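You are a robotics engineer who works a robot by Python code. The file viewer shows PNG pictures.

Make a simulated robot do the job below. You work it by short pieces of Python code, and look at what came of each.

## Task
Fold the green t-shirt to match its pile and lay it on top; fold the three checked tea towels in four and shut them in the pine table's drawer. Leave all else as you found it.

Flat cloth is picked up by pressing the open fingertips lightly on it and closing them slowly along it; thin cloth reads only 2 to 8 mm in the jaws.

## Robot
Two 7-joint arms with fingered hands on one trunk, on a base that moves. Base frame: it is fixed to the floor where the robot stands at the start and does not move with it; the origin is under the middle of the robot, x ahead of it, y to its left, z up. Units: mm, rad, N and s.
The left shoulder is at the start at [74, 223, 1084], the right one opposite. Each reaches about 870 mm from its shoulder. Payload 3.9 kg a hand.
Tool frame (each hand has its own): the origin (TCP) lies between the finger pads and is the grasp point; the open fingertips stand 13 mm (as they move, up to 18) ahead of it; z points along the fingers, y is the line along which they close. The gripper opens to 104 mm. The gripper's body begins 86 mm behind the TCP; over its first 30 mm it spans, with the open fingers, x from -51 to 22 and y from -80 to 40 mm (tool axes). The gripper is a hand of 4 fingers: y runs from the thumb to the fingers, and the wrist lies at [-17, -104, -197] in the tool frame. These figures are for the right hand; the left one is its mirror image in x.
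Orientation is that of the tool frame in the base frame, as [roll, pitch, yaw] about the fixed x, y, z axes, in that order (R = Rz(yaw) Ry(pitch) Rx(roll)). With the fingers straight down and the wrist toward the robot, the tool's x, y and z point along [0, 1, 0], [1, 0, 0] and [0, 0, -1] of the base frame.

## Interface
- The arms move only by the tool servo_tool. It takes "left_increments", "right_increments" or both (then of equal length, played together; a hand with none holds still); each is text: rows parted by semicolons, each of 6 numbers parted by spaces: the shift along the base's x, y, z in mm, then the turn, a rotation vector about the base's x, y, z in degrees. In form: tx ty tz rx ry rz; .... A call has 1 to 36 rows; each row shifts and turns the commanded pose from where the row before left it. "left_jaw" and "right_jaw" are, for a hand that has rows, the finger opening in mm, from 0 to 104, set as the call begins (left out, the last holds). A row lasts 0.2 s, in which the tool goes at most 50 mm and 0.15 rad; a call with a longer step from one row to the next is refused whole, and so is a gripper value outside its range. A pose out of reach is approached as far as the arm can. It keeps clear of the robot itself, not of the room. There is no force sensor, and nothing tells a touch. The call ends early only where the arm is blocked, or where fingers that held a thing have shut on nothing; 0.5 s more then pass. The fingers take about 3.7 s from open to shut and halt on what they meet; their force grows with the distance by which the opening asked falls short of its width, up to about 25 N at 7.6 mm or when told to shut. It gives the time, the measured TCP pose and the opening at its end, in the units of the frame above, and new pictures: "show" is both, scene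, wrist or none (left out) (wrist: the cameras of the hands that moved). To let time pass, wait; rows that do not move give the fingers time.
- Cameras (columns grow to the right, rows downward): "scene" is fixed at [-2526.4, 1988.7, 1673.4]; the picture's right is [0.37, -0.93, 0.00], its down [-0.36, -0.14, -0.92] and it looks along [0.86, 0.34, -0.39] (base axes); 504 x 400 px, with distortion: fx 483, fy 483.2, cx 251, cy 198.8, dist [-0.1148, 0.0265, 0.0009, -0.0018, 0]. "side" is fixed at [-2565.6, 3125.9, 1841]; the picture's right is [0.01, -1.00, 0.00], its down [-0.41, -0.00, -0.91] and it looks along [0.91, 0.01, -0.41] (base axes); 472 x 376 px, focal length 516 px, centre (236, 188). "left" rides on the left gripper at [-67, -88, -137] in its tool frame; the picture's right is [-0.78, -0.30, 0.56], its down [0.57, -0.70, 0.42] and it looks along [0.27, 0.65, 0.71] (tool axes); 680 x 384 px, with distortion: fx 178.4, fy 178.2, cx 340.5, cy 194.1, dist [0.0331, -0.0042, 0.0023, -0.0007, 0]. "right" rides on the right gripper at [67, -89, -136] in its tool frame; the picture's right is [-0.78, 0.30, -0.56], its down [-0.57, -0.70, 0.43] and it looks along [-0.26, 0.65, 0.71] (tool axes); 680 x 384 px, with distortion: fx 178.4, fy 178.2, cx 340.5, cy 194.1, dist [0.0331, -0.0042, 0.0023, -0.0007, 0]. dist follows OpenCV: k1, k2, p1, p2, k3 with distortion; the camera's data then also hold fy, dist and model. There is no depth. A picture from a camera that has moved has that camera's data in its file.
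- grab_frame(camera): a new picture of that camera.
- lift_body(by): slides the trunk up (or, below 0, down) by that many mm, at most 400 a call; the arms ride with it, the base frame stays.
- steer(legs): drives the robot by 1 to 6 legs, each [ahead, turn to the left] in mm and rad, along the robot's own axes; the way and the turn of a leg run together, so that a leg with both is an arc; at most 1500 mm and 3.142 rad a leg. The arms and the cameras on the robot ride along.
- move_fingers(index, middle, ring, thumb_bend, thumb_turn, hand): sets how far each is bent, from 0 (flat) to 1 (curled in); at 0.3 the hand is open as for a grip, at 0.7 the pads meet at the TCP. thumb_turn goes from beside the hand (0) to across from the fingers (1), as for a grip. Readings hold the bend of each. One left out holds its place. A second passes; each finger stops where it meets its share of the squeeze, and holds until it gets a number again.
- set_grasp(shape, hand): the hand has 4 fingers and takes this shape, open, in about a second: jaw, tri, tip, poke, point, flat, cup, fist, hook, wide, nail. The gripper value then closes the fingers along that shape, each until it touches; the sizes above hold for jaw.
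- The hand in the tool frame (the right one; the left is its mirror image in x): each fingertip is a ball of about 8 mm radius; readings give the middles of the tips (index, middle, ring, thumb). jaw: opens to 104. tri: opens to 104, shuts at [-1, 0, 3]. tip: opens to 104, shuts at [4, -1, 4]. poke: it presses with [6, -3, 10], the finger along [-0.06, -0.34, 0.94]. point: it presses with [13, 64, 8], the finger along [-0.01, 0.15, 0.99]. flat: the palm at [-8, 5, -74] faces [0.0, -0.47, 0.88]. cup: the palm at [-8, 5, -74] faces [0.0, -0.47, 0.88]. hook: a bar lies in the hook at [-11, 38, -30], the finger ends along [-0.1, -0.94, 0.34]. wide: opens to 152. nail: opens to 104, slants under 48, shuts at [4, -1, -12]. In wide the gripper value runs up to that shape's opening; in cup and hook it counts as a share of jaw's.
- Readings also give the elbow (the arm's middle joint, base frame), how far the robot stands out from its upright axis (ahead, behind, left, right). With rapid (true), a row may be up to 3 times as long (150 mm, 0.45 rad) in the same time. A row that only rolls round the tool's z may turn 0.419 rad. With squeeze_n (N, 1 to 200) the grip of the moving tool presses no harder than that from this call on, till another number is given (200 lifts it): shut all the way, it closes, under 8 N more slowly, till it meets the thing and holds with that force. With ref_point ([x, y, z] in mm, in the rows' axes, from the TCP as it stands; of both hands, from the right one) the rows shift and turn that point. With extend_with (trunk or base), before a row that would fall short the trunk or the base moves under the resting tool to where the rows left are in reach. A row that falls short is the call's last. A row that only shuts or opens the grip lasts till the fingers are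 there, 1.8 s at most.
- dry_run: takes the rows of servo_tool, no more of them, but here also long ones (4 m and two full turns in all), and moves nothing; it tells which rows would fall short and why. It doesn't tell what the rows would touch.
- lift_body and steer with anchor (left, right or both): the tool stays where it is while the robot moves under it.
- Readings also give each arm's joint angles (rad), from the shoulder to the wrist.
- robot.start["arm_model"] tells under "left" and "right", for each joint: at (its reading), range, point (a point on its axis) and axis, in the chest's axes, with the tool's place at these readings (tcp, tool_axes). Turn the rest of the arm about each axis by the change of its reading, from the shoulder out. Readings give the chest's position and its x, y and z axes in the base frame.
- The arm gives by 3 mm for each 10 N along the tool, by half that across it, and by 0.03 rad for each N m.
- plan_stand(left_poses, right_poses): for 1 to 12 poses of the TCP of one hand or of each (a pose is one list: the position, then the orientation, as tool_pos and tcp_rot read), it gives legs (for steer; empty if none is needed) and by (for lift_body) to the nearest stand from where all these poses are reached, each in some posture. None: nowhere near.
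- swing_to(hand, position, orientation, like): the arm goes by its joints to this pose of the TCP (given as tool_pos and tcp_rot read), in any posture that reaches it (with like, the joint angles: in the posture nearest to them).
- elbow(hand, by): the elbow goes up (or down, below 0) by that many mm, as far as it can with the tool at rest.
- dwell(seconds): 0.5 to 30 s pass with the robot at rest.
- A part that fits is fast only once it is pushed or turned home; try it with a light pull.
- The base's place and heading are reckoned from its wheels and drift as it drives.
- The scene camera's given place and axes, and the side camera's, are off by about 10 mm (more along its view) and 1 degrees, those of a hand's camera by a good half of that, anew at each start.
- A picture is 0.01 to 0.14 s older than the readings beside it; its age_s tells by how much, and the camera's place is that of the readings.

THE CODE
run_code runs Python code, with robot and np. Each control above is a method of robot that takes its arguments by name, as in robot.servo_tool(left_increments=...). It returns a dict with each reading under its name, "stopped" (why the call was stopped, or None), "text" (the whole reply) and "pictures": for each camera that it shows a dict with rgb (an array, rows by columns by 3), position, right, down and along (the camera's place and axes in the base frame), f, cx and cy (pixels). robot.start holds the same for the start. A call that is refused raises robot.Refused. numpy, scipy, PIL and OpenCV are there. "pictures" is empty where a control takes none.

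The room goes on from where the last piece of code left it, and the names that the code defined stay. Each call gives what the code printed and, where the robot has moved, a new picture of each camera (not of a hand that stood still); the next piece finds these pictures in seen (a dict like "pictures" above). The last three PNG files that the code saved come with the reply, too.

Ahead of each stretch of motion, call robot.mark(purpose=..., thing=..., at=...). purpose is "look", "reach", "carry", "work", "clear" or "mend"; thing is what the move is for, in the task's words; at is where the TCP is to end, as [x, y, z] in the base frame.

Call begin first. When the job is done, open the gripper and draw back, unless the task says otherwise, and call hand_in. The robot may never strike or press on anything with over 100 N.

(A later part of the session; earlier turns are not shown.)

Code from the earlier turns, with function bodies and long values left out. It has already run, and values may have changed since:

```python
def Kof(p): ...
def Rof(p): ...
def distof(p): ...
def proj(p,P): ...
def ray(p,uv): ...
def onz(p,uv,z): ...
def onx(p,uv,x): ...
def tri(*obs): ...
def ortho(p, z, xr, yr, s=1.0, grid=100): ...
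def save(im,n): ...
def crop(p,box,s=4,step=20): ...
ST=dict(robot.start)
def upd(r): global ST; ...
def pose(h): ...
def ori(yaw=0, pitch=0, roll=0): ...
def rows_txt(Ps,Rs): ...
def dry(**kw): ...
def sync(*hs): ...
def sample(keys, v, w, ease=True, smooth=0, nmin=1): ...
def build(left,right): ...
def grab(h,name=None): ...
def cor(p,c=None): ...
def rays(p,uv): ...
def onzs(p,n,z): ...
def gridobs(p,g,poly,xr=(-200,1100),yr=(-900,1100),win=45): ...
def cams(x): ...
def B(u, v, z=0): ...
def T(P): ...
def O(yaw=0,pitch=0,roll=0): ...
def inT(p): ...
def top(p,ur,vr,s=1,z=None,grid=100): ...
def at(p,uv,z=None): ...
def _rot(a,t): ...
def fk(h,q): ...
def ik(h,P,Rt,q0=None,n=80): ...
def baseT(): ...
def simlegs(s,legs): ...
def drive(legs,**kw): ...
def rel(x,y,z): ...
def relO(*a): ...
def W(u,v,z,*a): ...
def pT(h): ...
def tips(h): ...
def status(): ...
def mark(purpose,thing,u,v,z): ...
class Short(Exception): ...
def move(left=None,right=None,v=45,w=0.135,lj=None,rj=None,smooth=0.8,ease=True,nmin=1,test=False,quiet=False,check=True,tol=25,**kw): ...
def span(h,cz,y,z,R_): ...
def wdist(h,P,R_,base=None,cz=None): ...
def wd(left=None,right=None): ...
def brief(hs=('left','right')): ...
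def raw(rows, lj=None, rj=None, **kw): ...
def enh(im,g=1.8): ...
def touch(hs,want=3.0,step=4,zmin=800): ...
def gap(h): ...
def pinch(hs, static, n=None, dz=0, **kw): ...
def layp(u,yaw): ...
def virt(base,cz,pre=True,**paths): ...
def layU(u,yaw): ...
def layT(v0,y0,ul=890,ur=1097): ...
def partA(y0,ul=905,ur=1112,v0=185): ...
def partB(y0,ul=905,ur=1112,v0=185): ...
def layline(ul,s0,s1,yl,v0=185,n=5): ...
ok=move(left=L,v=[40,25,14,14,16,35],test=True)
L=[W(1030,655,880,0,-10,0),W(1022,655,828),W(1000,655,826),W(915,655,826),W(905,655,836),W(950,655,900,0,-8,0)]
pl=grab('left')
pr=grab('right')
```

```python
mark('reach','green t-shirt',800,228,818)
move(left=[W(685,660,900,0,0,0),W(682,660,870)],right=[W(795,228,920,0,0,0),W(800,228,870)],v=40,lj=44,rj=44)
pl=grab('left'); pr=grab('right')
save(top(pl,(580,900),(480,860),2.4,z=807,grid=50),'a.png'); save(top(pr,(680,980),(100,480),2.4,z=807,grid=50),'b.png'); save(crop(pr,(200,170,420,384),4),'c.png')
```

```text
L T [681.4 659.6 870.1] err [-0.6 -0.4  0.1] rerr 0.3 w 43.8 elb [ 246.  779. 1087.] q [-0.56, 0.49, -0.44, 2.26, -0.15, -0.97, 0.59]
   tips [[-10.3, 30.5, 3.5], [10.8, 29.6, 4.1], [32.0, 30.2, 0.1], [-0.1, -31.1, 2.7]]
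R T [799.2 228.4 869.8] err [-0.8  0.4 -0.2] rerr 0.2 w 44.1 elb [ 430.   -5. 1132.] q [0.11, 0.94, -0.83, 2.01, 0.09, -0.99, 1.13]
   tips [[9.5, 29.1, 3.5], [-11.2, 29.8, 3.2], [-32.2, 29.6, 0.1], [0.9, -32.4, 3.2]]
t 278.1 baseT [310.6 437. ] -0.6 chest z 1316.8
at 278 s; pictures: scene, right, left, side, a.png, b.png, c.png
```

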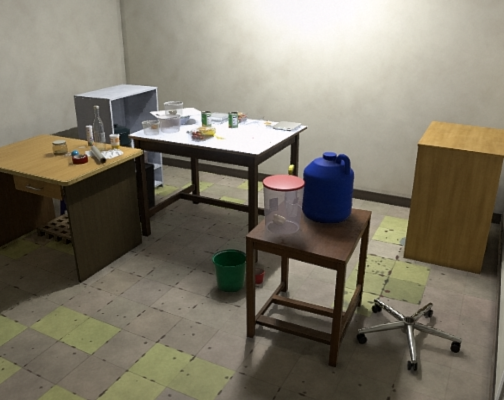

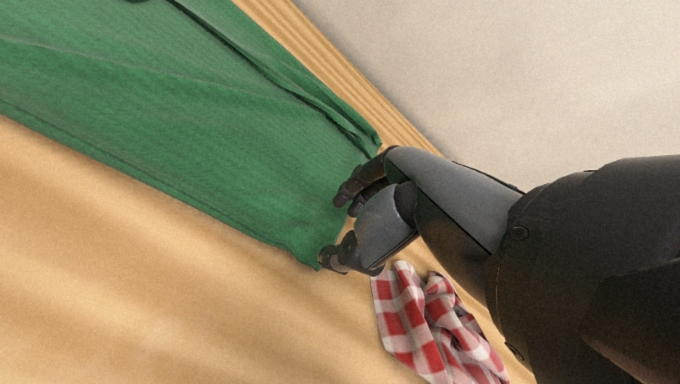

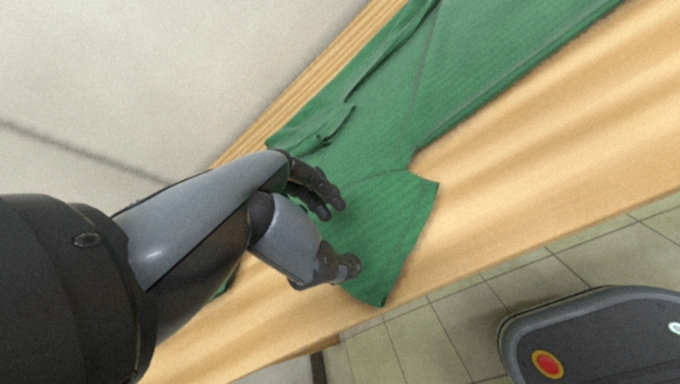

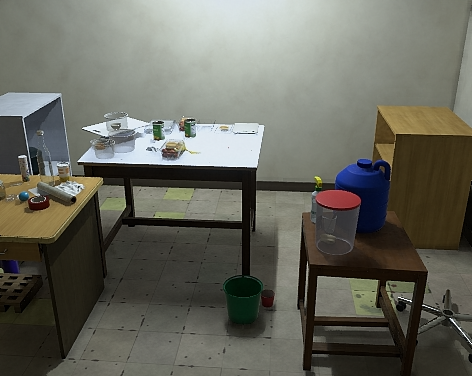

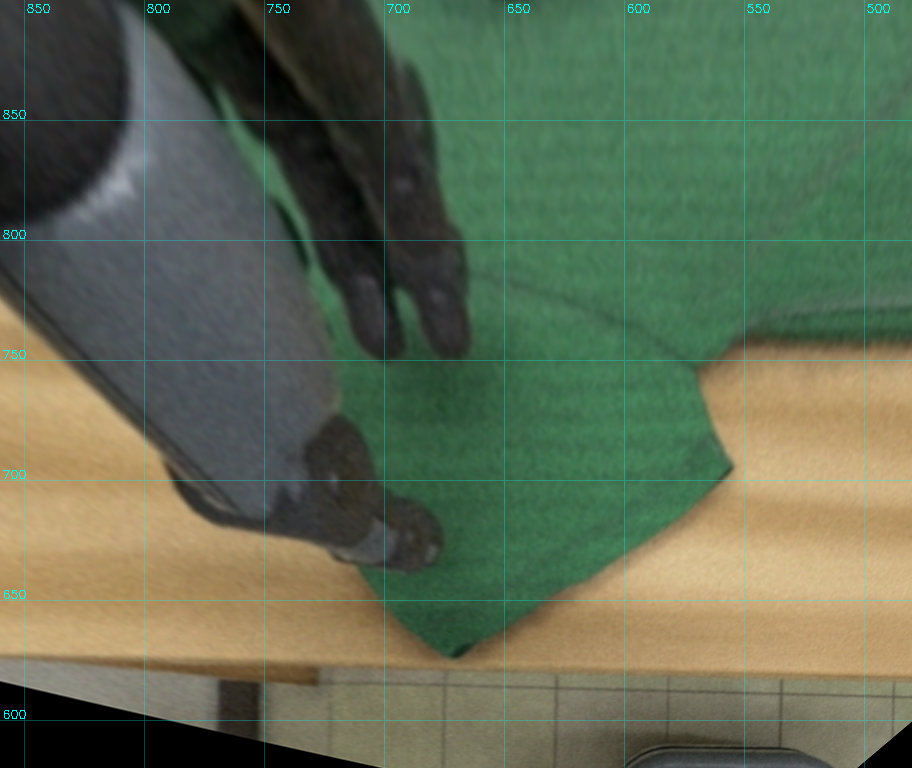

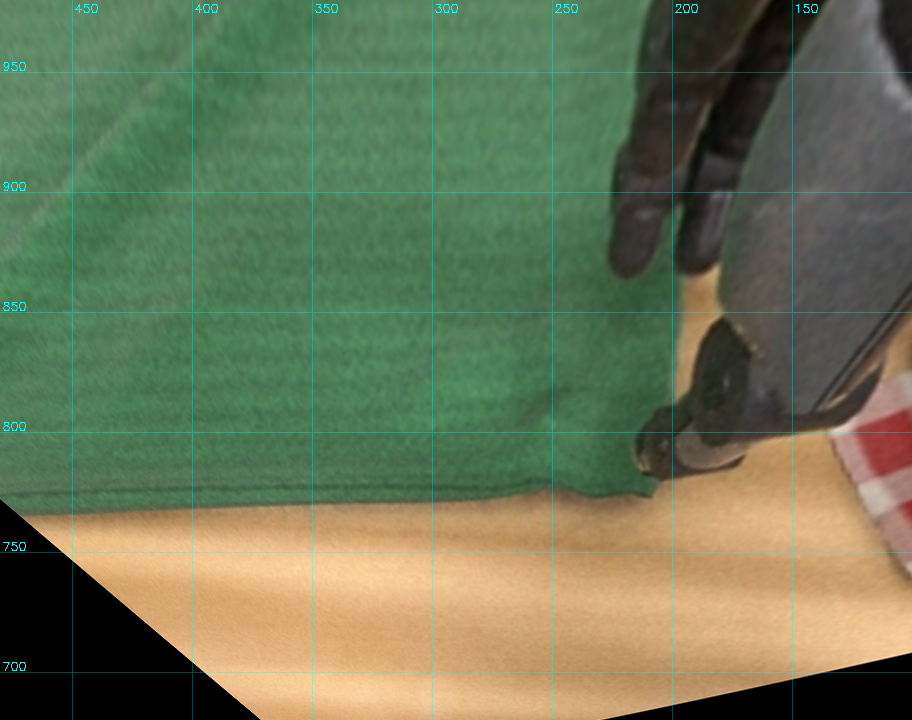

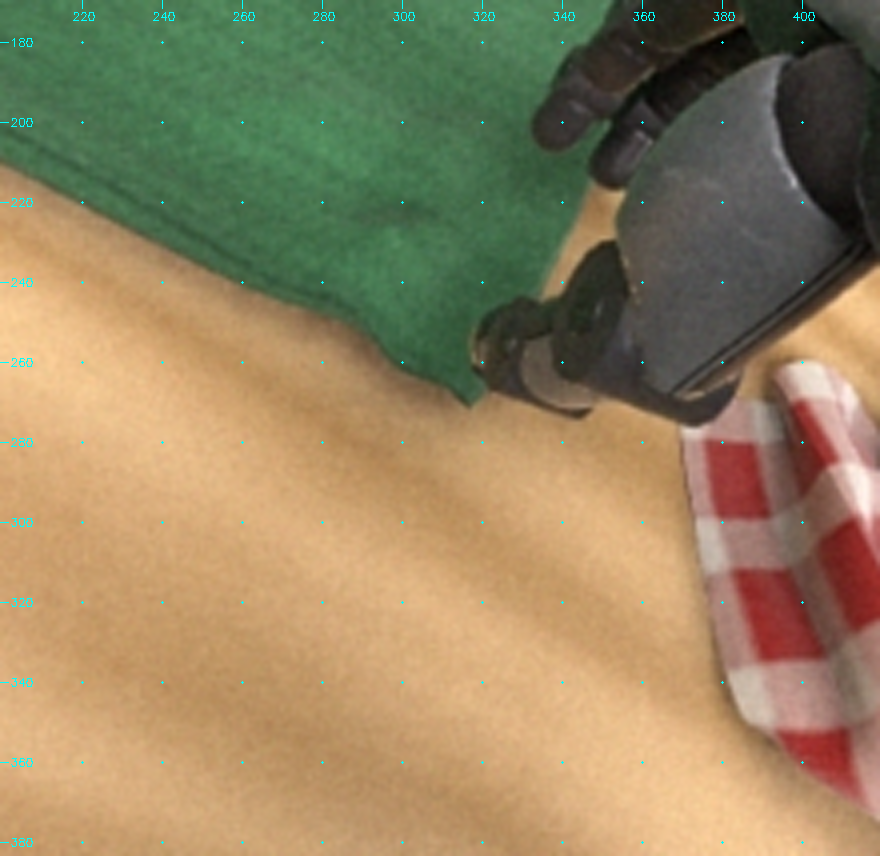

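```python
move(left=[W(678,660,816)],right=[W(800,228,820)],v=20,quiet=True)
touch(['left','right'],want=4.5)
pinch(['left','right'],static='fingers')
pl=grab('left'); pr=grab('right')
save(crop(pl,(240,130,460,330),4),'a.png'); save(crop(pr,(220,130,440,330),4),'b.png')
```

```text
L cmd z 812.0 err [ 0.1 -0.1  3.8] rot [-0.3 -0.3 -0. ] w 44.4 tips [[-10.3, 30.5, 3.5], [10.8, 29.6, 4.1], [32.0, 30.2, 0.1], [-0.1, -31.1, 2.7]] [0.53, 0.53, 0.53, 0.53, 1.0]
R cmd z 816.0 err [-0.4  0.4  3.8] rot [ 0.2 -0.6  0.1] w 43.5 tips [[9.5, 29.1, 3.5], [-11.3, 30.3, 3.9], [-32.2, 29.6, 0.1], [0.9, -32.4, 3.2]] [0.53, 0.53, 0.53, 0.53, 1.0]
L cmd z 812.0 err [-0.4 -0.9  3.7] rot [-0.3 -0.3 -0. ] w 0.0 tips [[-6.9, 2.5, 4.1], [10.9, 1.9, 4.1], [29.0, 1.3, 1.1], [1.5, -11.8, 3.1]] [0.71, 0.71, 0.72, 0.68, 1.0]
R cmd z 816.0 err [-0.8  0.6  4. ] rot [ 0.1 -0.4  0.1] w 0.0 tips [[6.5, 3.9, 5.6], [-11.3, 4.3, 3.8], [-29.3, 0.9, 1.3], [-1.0, -13.1, 4.2]] [0.69, 0.71, 0.72, 0.7, 1.0]
gap {'left': (14.3, 13.7), 'right': (17.0, 17.4)}
at 283 s; pictures: scene, right, left, side, a.png, b.png
```

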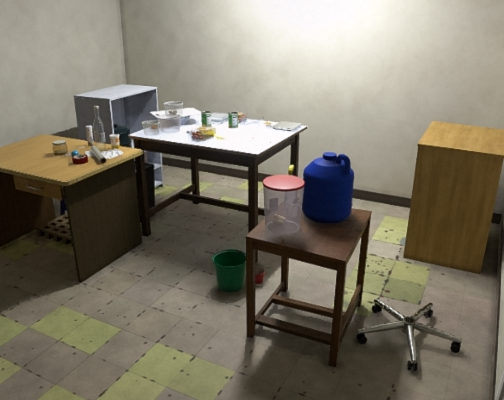

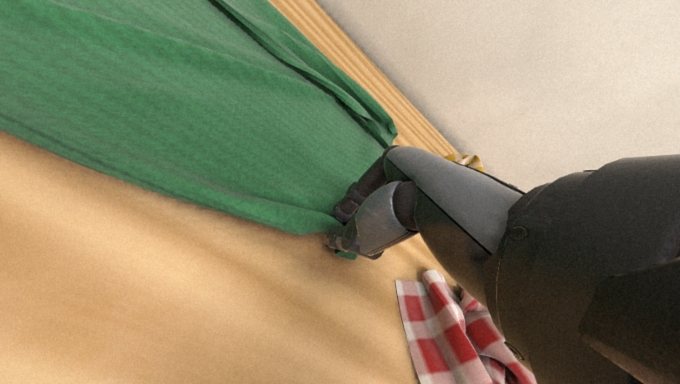

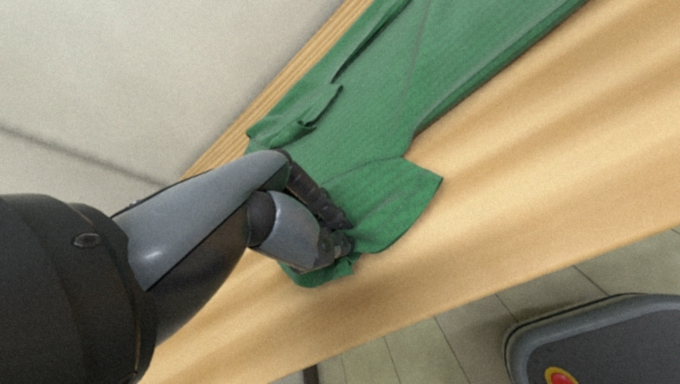

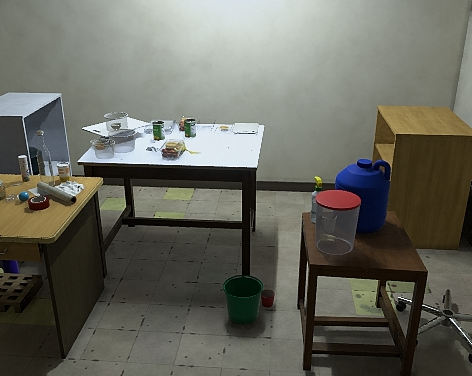

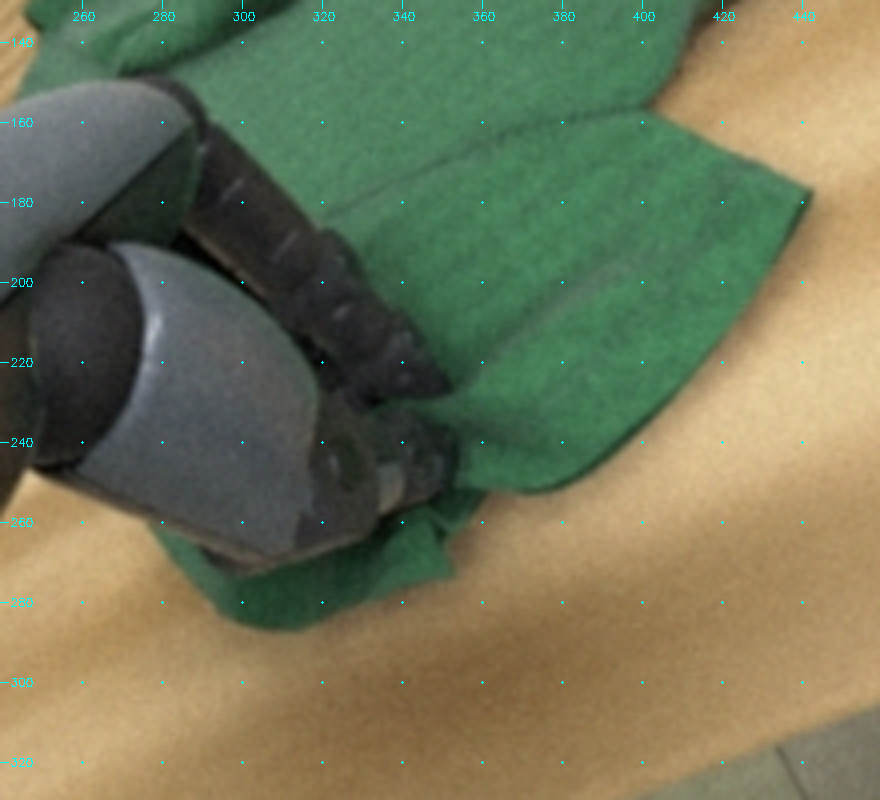

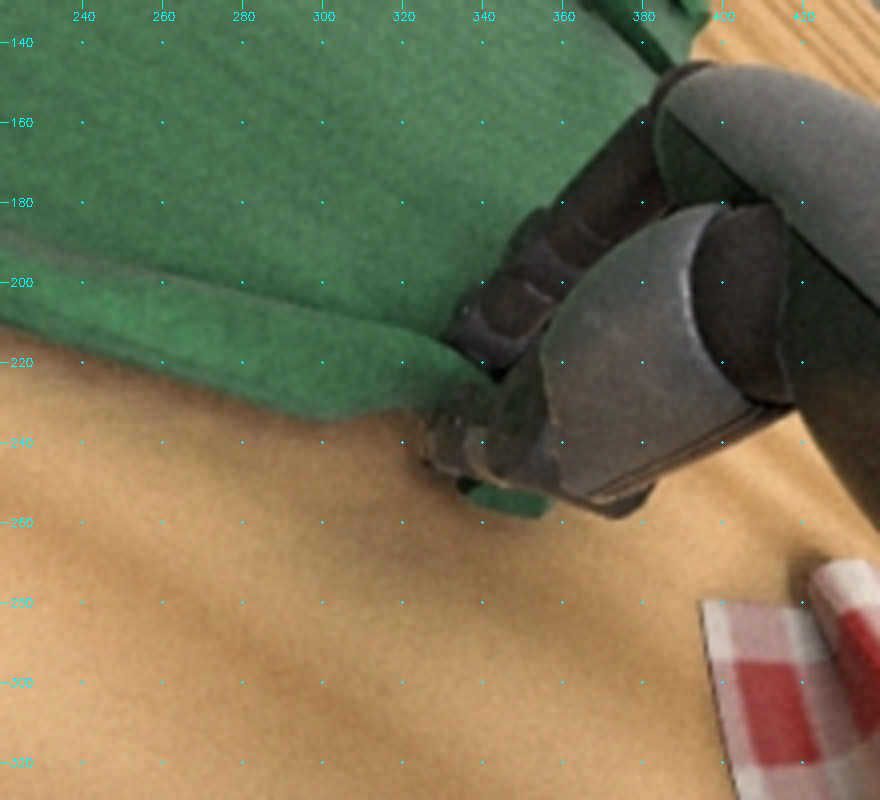

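```python
print(pT('left'),pT('right'))
mark('work','green t-shirt',792,202,838)
move(right=[W(815,222,832),W(792,202,838)],left=[W(700,660,826),W(700,660,835)],v=14)
pl=grab('left'); pr=grab('right')
save(top(pr,(680,1200),(100,700),1.6,z=808,grid=50),'b.png')
```

```text
[700.  659.1 815.7] [821.6 228.6 820. ]
L T [700.  660.1 836. ] err [0.  0.1 1. ] rerr 0.3 w 0.0 elb [ 264.  770. 1075.] q [-0.49, 0.45, -0.45, 2.11, -0.16, -0.9, 0.6]
   tips [[-6.9, 2.5, 4.1], [10.9, 1.9, 4.1], [29.0, 1.3, 1.1], [1.5, -11.8, 3.1]]
R T [792.  202.4 838.9] err [-0.   0.4  0.9] rerr 0.3 w 0.0 elb [ 415.   -8. 1134.] q [0.05, 0.96, -0.83, 1.94, 0.05, -0.87, 1.14]
   tips [[6.5, 3.9, 5.6], [-11.3, 4.3, 3.8], [-29.3, 0.9, 1.3], [-0.8, -11.2, 4.0]]
t 284.2 baseT [310.6 437. ] -0.5 chest z 1317.2
at 284 s; pictures: scene, right, left, side, b.png
```

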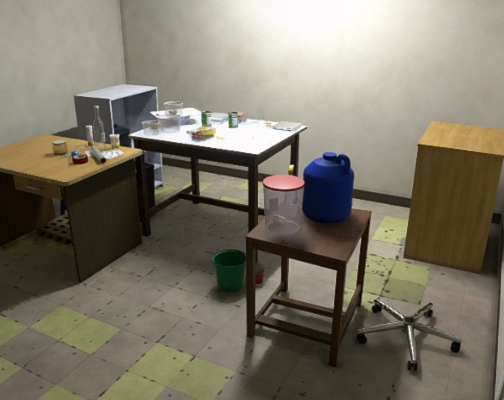

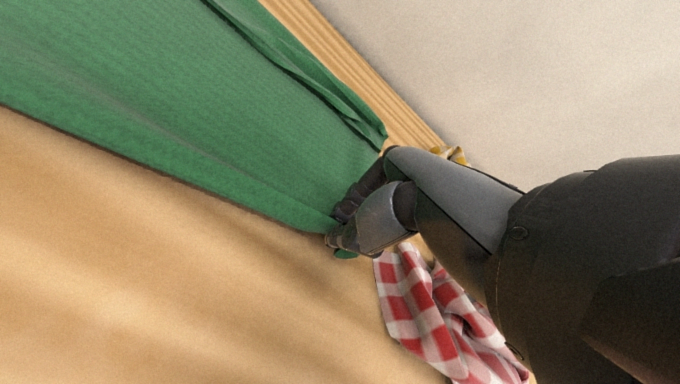

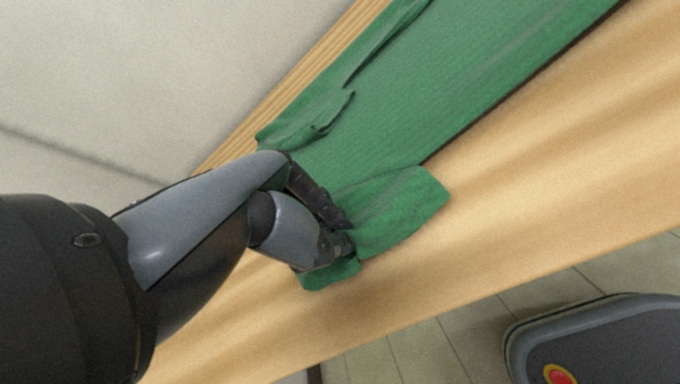

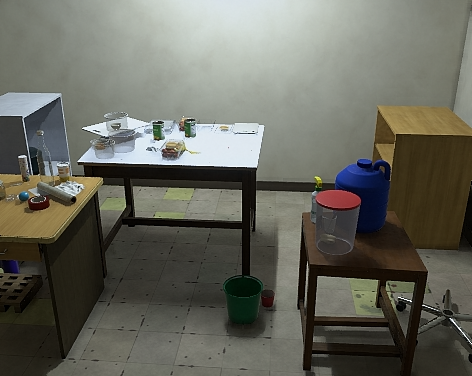

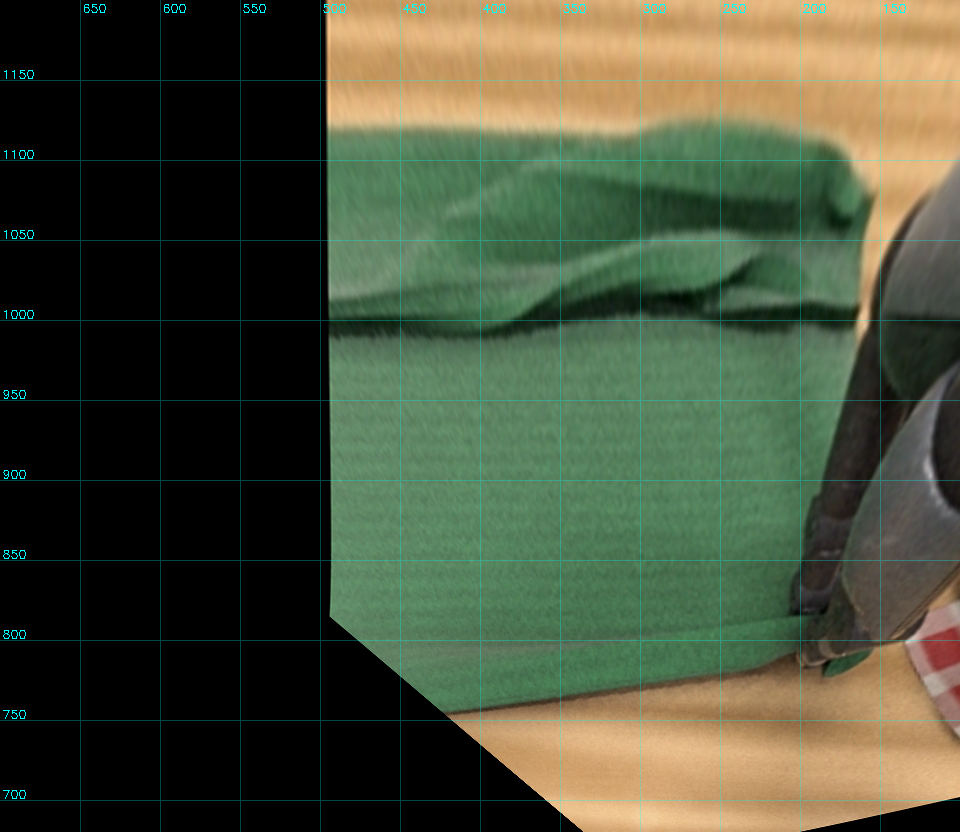

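```python
mark('work','green t-shirt',964,660,840)
L=[W(735,660,880),W(790,660,912),W(850,660,918),W(910,660,893),W(950,660,858),W(964,660,842)]
Rr=[W(803,202,850),W(818,202,860),W(838,202,864),W(858,202,858),W(874,202,845),W(882,202,833)]
move(left=L,right=Rr,v=26)
pl=grab('left'); pr=grab('right')
save(top(pl,(680,1200),(300,950),1.6,z=812,grid=50),'a.png');save(top(pr,(680,1200),(100,700),1.6,z=812,grid=50),'b.png')
```

```text
L T [964.4 660.  842.2] err [ 0.4 -0.   0.2] rerr 0.4 w 0.0 elb [ 518.  740. 1068.] q [0.35, 0.35, -0.41, 1.32, 0.17, -0.92, 0.5]
   tips [[-6.9, 2.5, 4.1], [10.9, 1.9, 4.1], [29.0, 1.3, 1.1], [1.5, -11.8, 3.1]]
R T [881.4 203.2 833.5] err [-0.6  1.2  0.5] rerr 0.2 w 0.0 elb [ 484.   21. 1124.] q [0.31, 0.84, -0.88, 1.66, 0.23, -0.83, 1.03]
   tips [[6.5, 3.9, 5.6], [-11.3, 4.3, 3.8], [-29.3, 0.9, 1.3], [-0.8, -11.2, 4.0]]
t 287.4 baseT [310.6 437. ] -0.6 chest z 1316.4
at 287 s; pictures: scene, right, left, side, a.png, b.png
```

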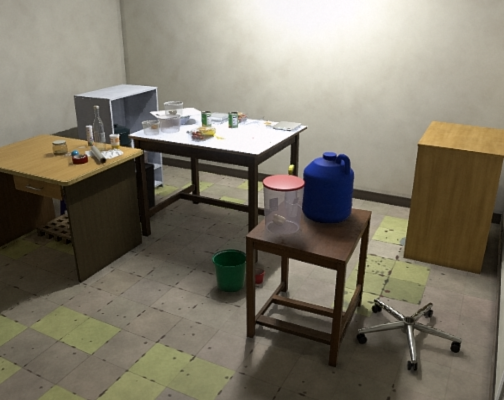

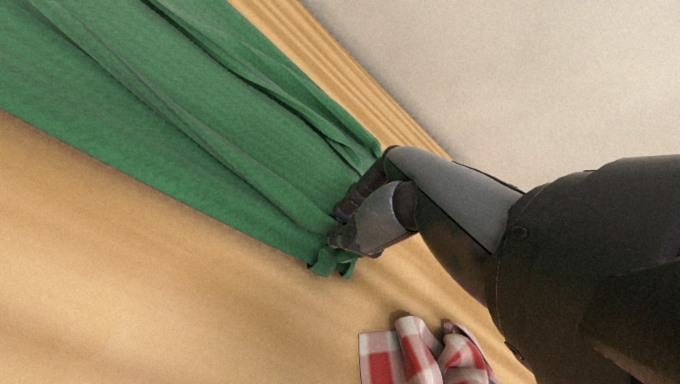

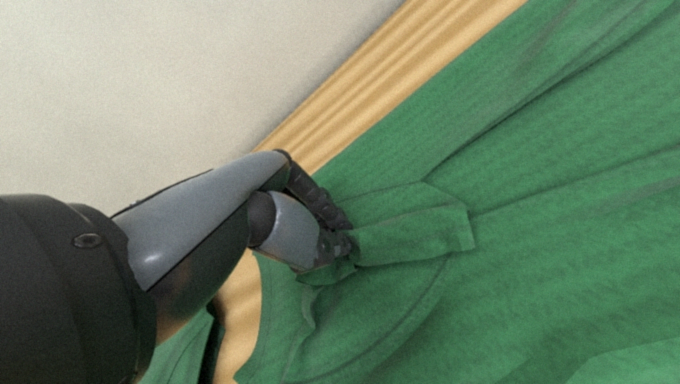

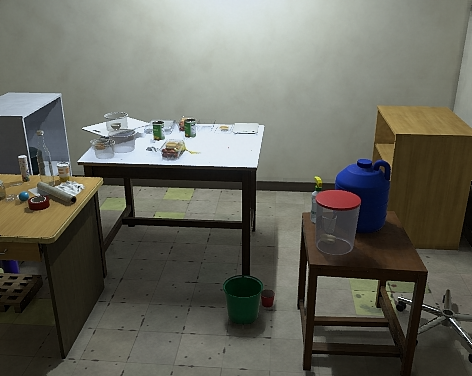

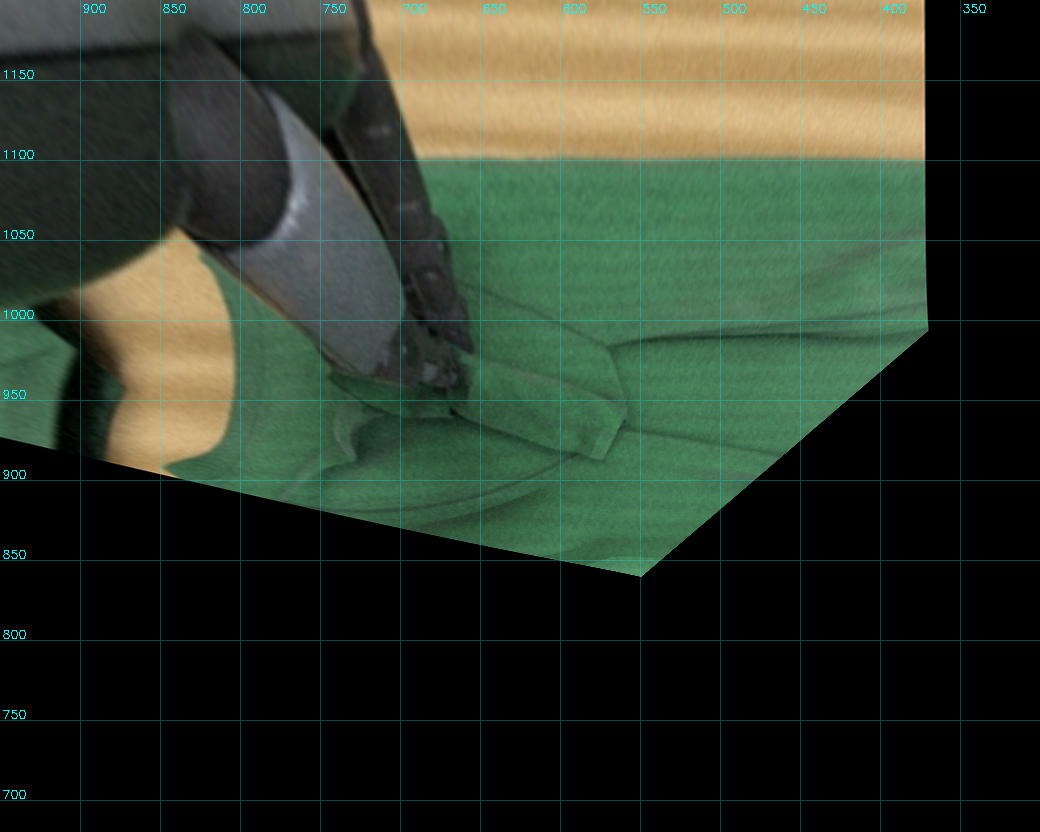

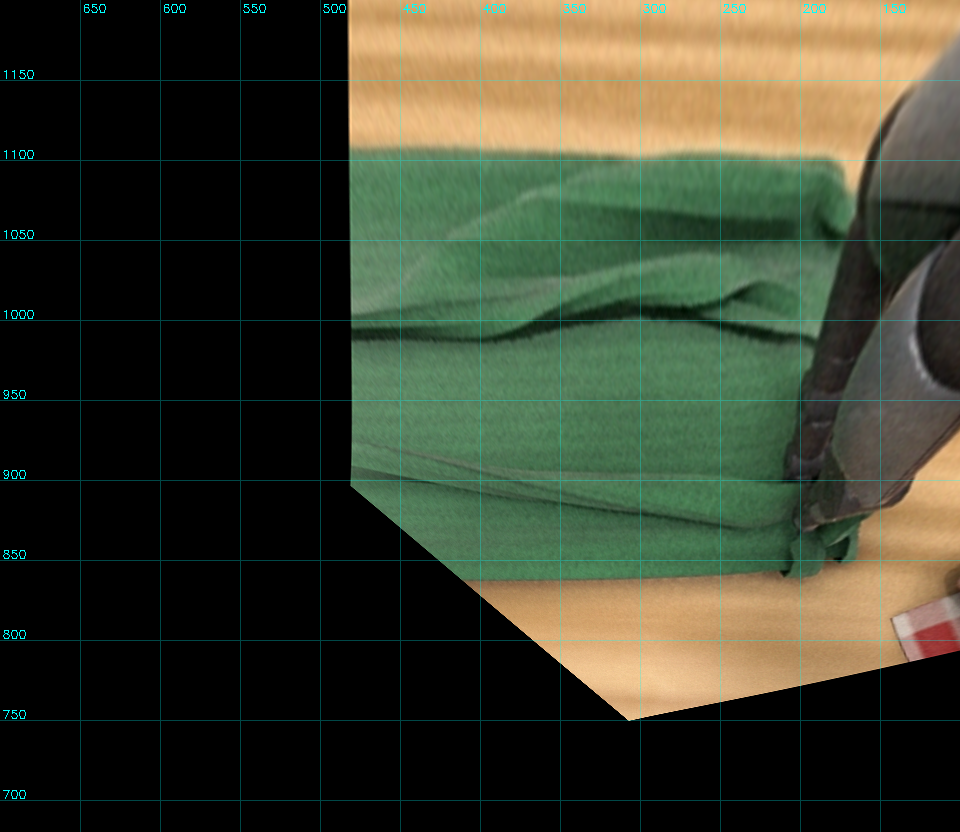

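```python
mark('clear','green t-shirt',860,330,1020)
raw({'right':[(2.8,0,0)]*7},rj=44)
move(right=[W(915,204,850),W(900,250,930),W(860,330,1020)],v=[20,40,45])
pr=grab('right')
save(top(pr,(680,1200),(100,950),1.3,z=812,grid=50),'b.png')
```

```text
L T [964.3 660.  842.1] err [ 0.3 -0.   0.1] rerr 0.2 w 0.0 elb [ 518.  740. 1069.] q [0.35, 0.35, -0.42, 1.31, 0.16, -0.92, 0.51]
   tips [[-6.9, 2.5, 4.1], [10.9, 1.9, 4.1], [29.0, 1.3, 1.1], [1.5, -11.8, 3.1]]
R T [ 859.8  330.8 1020.7] err [-0.2  0.8  0.7] rerr 0.3 w 45.2 elb [ 546.   43. 1144.] q [0.54, 0.78, -0.85, 2.1, 0.35, -1.45, 1.11]
   tips [[9.9, 30.3, 3.6], [-11.3, 29.4, 2.9], [-32.5, 30.3, 0.1], [0.0, -30.8, 2.4]]
t 291.3 baseT [310.6 437. ] -0.6 chest z 1317.3
at 291 s; pictures: scene, right, side, b.png
```

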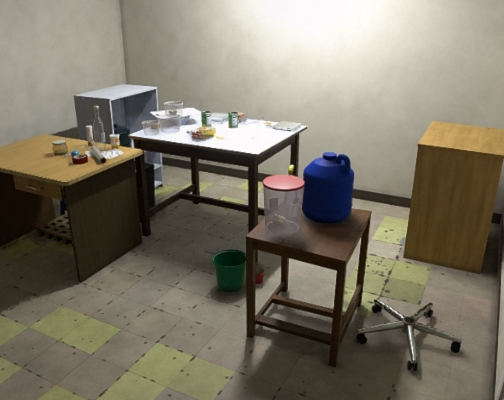

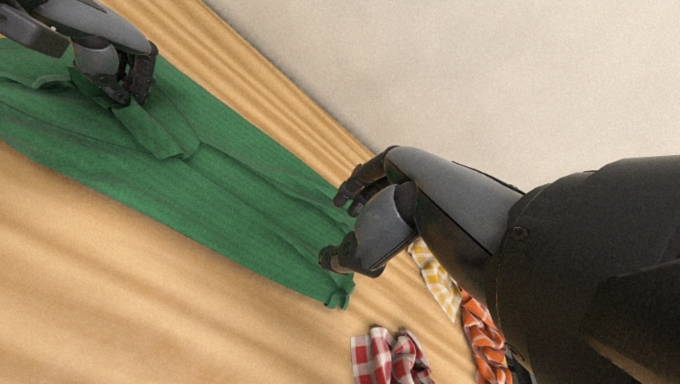

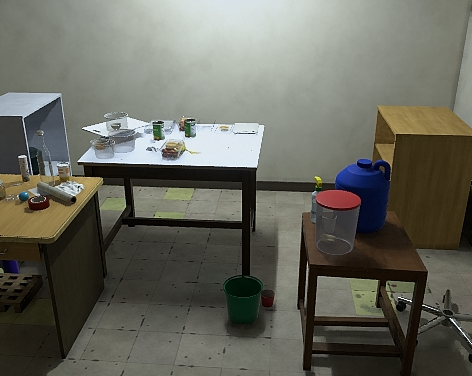

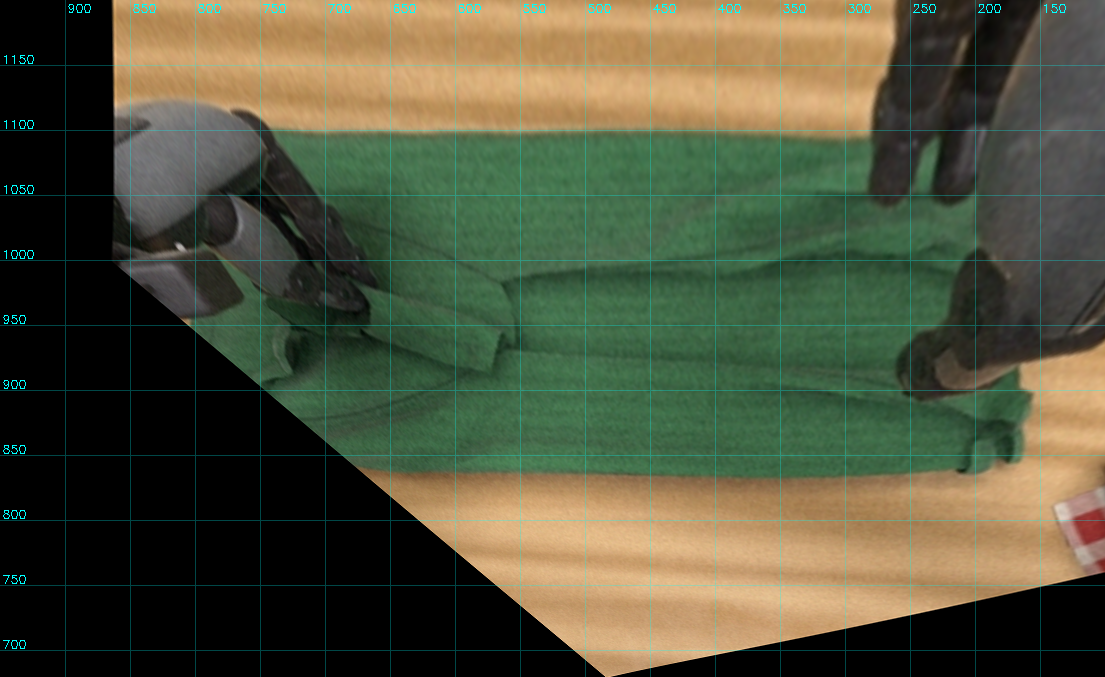

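```python
mark('clear','green t-shirt',850,790,1000)
raw({'left':[(2.8,0,0)]*7},lj=44)
move(left=[W(992,660,862),W(950,720,930),W(830,800,1000)],v=[20,40,45])
pl=grab('left')
save(top(pl,(680,1200),(300,1050),1.4,z=814,grid=50),'a.png')
```

```text
L T [ 830.6  799.6 1000.4] err [ 0.6 -0.4  0.4] rerr 0.4 w 43.2 elb [ 392.  846. 1093.] q [-0.08, 0.69, 0.0, 2.11, 0.53, -1.3, 0.32]
   tips [[-8.9, 30.2, 3.4], [11.3, 30.3, 4.4], [32.2, 29.2, -0.8], [0.6, -31.1, 3.1]]
R T [ 860.2  330.6 1020.3] err [0.2 0.6 0.3] rerr 0.3 w 45.2 elb [ 546.   43. 1144.] q [0.54, 0.78, -0.85, 2.1, 0.35, -1.45, 1.11]
   tips [[9.9, 30.3, 3.6], [-11.3, 29.4, 2.9], [-32.5, 30.3, 0.1], [0.0, -30.8, 2.4]]
t 295.2 baseT [310.6 437. ] -0.6 chest z 1317.4
at 295 s; pictures: scene, left, side, a.png
```

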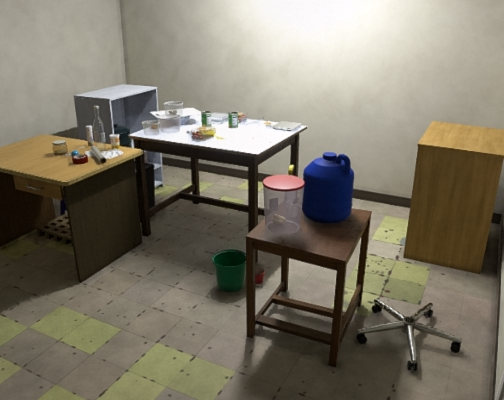

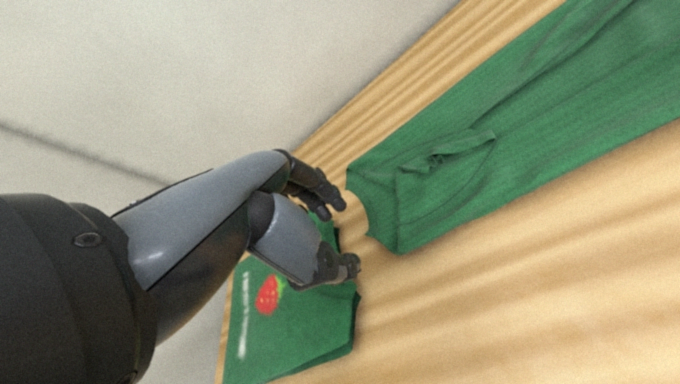

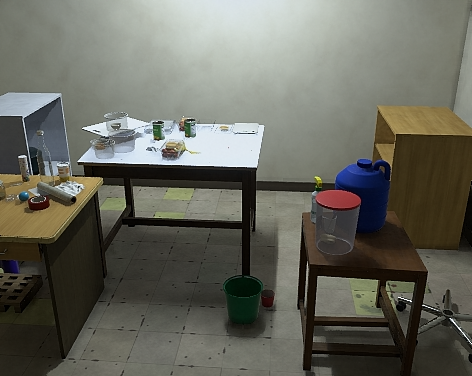

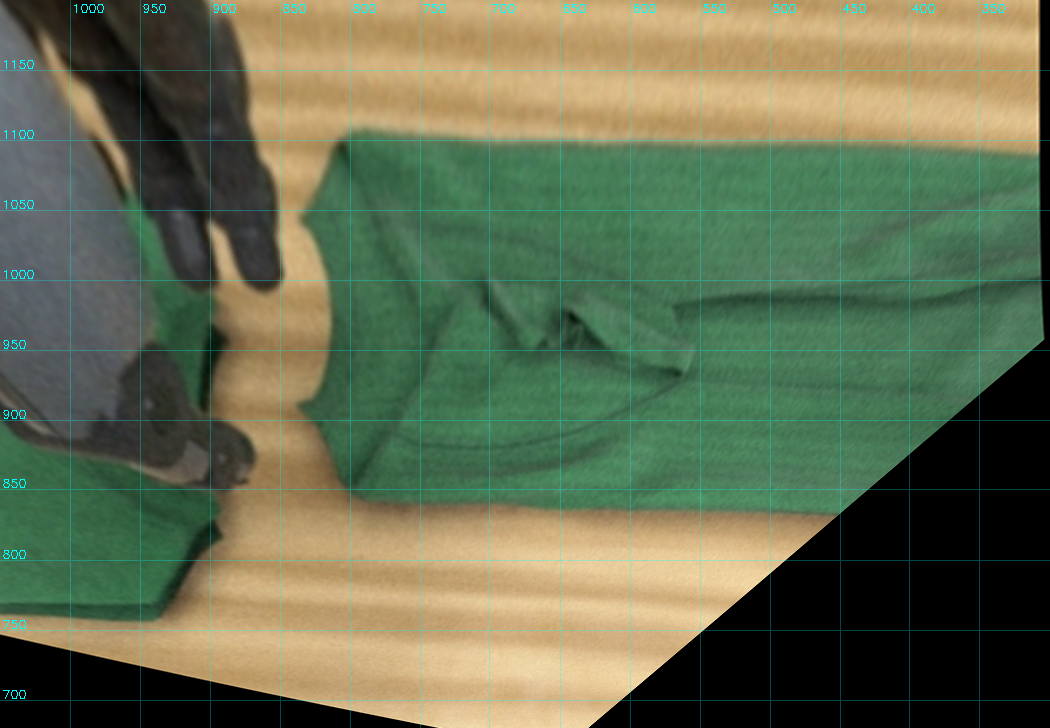

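```python
def halfpath(u,yaw):
    return [W(u,790,900,yaw,0,0),W(u,790,820),W(u,767,820),W(u,730,868),W(u,600,900),W(u,400,900),W(u,250,855),W(u,200,842)]
for st in [(554,461,12),(552,489,12),(555,450,6),(556,437,0)]:
    for ch in (1254,1290):
        print(st,ch,virt(st,ch,left=halfpath(872,-90),right=halfpath(1078,90)))
```

```text
(554, 461, 12) 1254 every row is in reach
(554, 461, 12) 1290 right hand would fall short: row 4 (row 4: the arm is stretched; short by 8.0 mm and 0.0 rad; another posture of the arm reaches the last pose; with e
(552, 489, 12) 1254 every row is in reach
(552, 489, 12) 1290 left hand would fall short: row 10 (row 10: the arm would meet the robot's body; short by 6.0 mm and 0.0 rad; the last pose is in reach with the trunk
(555, 450, 6) 1254 right hand would fall short: row 4, 5 (row 4: the arm would meet the robot's body; short by 56.0 mm and 0.0 rad; another posture of the arm reaches th
(555, 450, 6) 1290 right hand would fall short: row 3, 4, 5 (row 3: the arm would meet the robot's body; short by 5.0 mm and 0.017 rad; another posture of the arm reache
(556, 437, 0) 1254 right hand would fall short: row 3, 4, 5, 6 (row 3: the arm would meet the robot's body; short by 33.0 mm and 0.087 rad; another posture of the arm re
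(556, 437, 0) 1290 right hand would fall short: row 3, 4, 5, 6 (row 3: the arm would meet the robot's body; short by 44.0 mm and 0.122 rad; another posture of the arm re
at 295 s; pictures: scene, side
```

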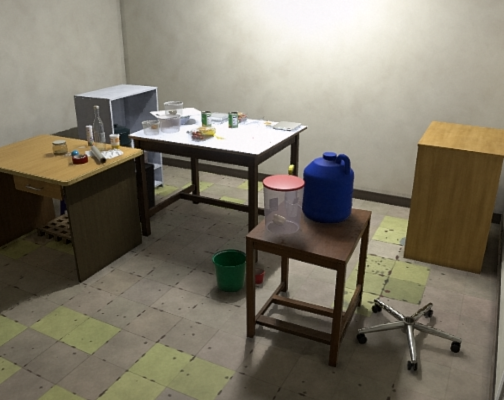

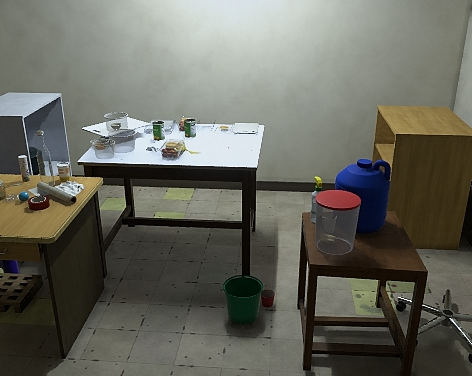

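```python
mark('reach','green t-shirt',872,790,870)
drive([(245,np.radians(13.2))])
upd(robot.lift_body(by=1254-ST['chest position'][2])); sync(); status()
L=[W(930,860,935,-40,0,0),W(872,790,890,-90,0,0),W(872,788,870)]
Rr=[W(1090,620,945,45,0,0),W(1078,790,890,90,0,0),W(1078,792,870)]
if move(left=L,right=Rr,test=True): move(left=L,right=Rr,v=45)
pl=grab('left'); pr=grab('right')
save(top(pl,(760,1160),(560,960),2.2,z=814,grid=50),'a.png');save(top(pr,(760,1160),(560,960),2.2,z=814,grid=50),'b.png')
```

```text
steer None baseT [555.5 465.3] 13.137989766582963 out [610.0, 240.0, 480.0, 470.0]
L T [976.  938.9 937.9] err [0. 0. 0.] rerr 0.0 w 43.2 elb [ 540.  880. 1030.] q [-0.08, 0.69, 0.01, 2.11, 0.53, -1.3, 0.32]
   tips [[-8.9, 30.2, 3.4], [11.3, 30.3, 4.4], [32.2, 29.2, -0.8], [0.6, -31.1, 3.1]]
R T [1114.8  488.8  957.6] err [0. 0. 0.] rerr 0.0 w 45.2 elb [ 877.  136. 1082.] q [0.54, 0.78, -0.85, 2.1, 0.35, -1.45, 1.12]
   tips [[9.9, 30.3, 3.6], [-11.3, 29.4, 2.9], [-32.5, 30.3, 0.1], [0.0, -30.8, 2.4]]
t 298.4 baseT [555.5 465.3] 13.1 chest z 1254.2
16 rows: every row is in reach
L T [872.  787.9 869.6] err [ 0.  -0.1 -0.4] rerr 0.2 w 43.2 elb [ 537.  922. 1071.] q [-0.06, 0.91, -0.19, 2.12, 1.5, -1.52, -1.25]
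   tips [[-8.9, 30.2, 3.4], [11.3, 30.3, 4.4], [32.2, 29.2, -0.8], [0.6, -31.1, 3.1]]
R T [1078.6  791.9  869.5] err [ 0.6 -0.1 -0.5] rerr 0.4 w 45.2 elb [ 926.  386. 1129.] q [1.1, 0.06, -1.14, 1.0, 1.23, -0.85, -0.34]
   tips [[9.9, 30.3, 3.6], [-11.3, 29.4, 2.9], [-32.5, 30.3, 0.1], [0.0, -30.8, 2.4]]
t 302.1 baseT [555.5 465.3] 13.1 chest z 1253.7
at 302 s; pictures: scene, right, left, side, a.png, b.png
```

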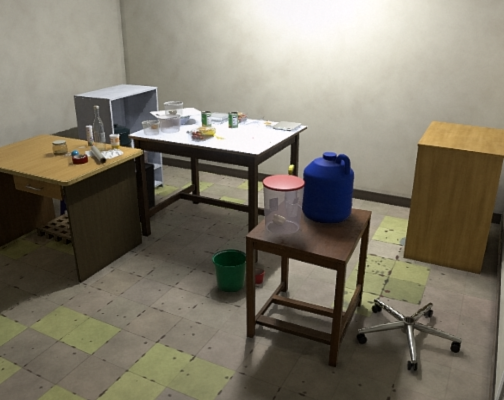

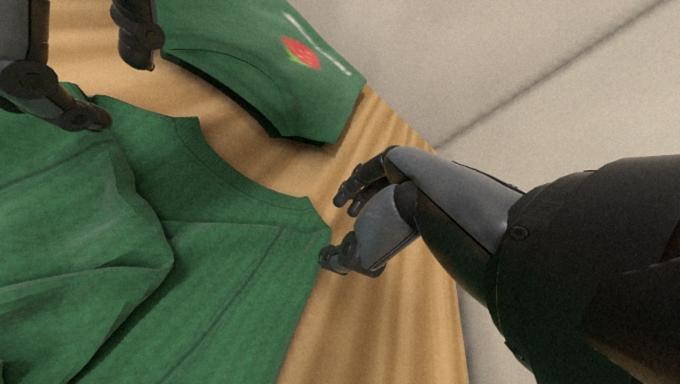

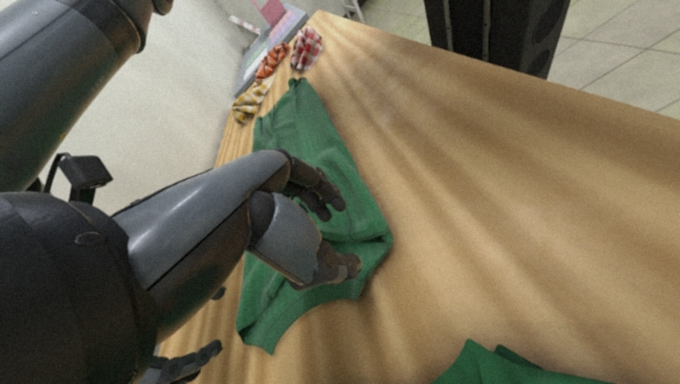

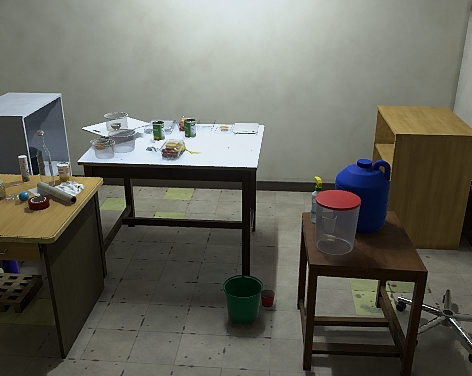

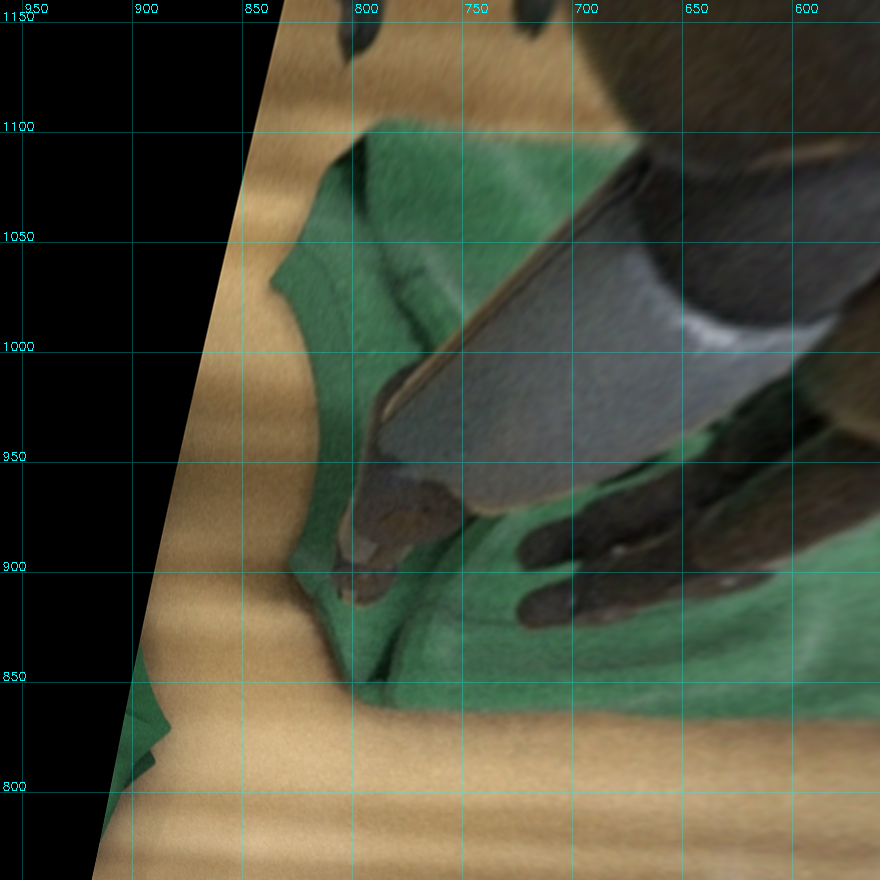

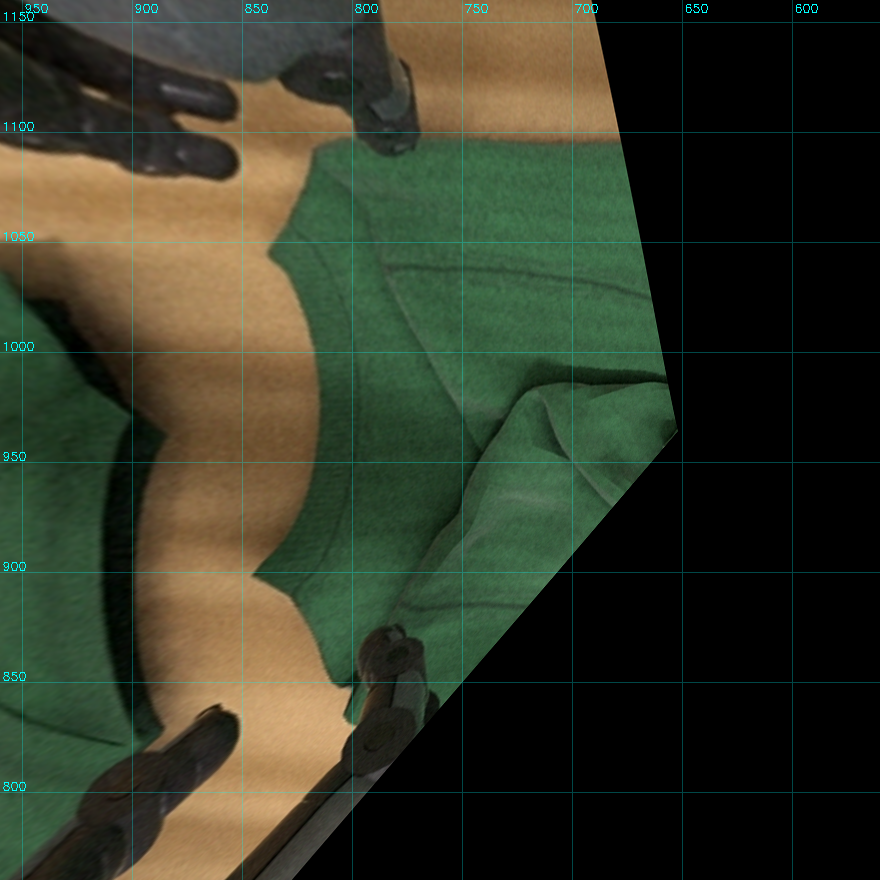

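```python
mark('reach','green t-shirt',864,784,818)
move(left=[W(864,784,840,-90,3,0),W(864,784,819)],right=[W(1072,797,843,90,-3,0),W(1072,797,822)],v=20,quiet=True)
touch(['left','right'],want=4.8)
pinch(['left','right'],static={'left':'fingers','right':'thumb'})
pl=grab('left'); pr=grab('right')
print(pT('left'),pT('right'))
save(crop(pl,(240,130,460,330),4),'a.png'); save(crop(pr,(220,130,440,330),4),'b.png')
```

```text
L cmd z 811.0 err [-0.7 -1.   4.8] rot [-0.  -0.2 -0.1] w 43.8 tips [[-10.2, 28.5, 3.8], [10.7, 29.3, 2.6], [32.2, 29.2, -0.8], [0.6, -31.1, 3.1]] [0.53, 0.54, 0.53, 0.52, 1.0]
R cmd z 815.4 err [-0.4  1.1  5.2] rot [ 0.3 -0.3  0.1] w 43.5 tips [[8.5, 28.8, 4.9], [-11.3, 29.4, 2.9], [-32.5, 30.3, 0.1], [0.0, -30.8, 2.4]] [0.53, 0.53, 0.53, 0.54, 1.0]
L cmd z 811.0 err [-0.4 -1.2  5.6] rot [-0.  -0.3 -0.1] w 0.0 tips [[-6.6, 3.3, 4.5], [11.5, 5.0, 3.4], [28.5, 1.0, 0.3], [1.0, -14.0, 2.9]] [0.71, 0.71, 0.71, 0.67, 1.0]
R cmd z 815.4 err [-0.7  1.7  5.4] rot [ 0.1 -0.1 -0. ] w 0.0 tips [[6.8, 1.5, 3.9], [-11.0, 5.1, 5.2], [-29.3, 1.3, 1.5], [0.3, -10.9, 2.9]] [0.7, 0.7, 0.71, 0.68, 1.0]
gap {'left': (17.3, 19.0), 'right': (12.4, 16.0)}
[863.6 760.5 816.6] [1071.3  776.4  820.8]
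at 307 s; pictures: scene, right, left, side, a.png, b.png
```

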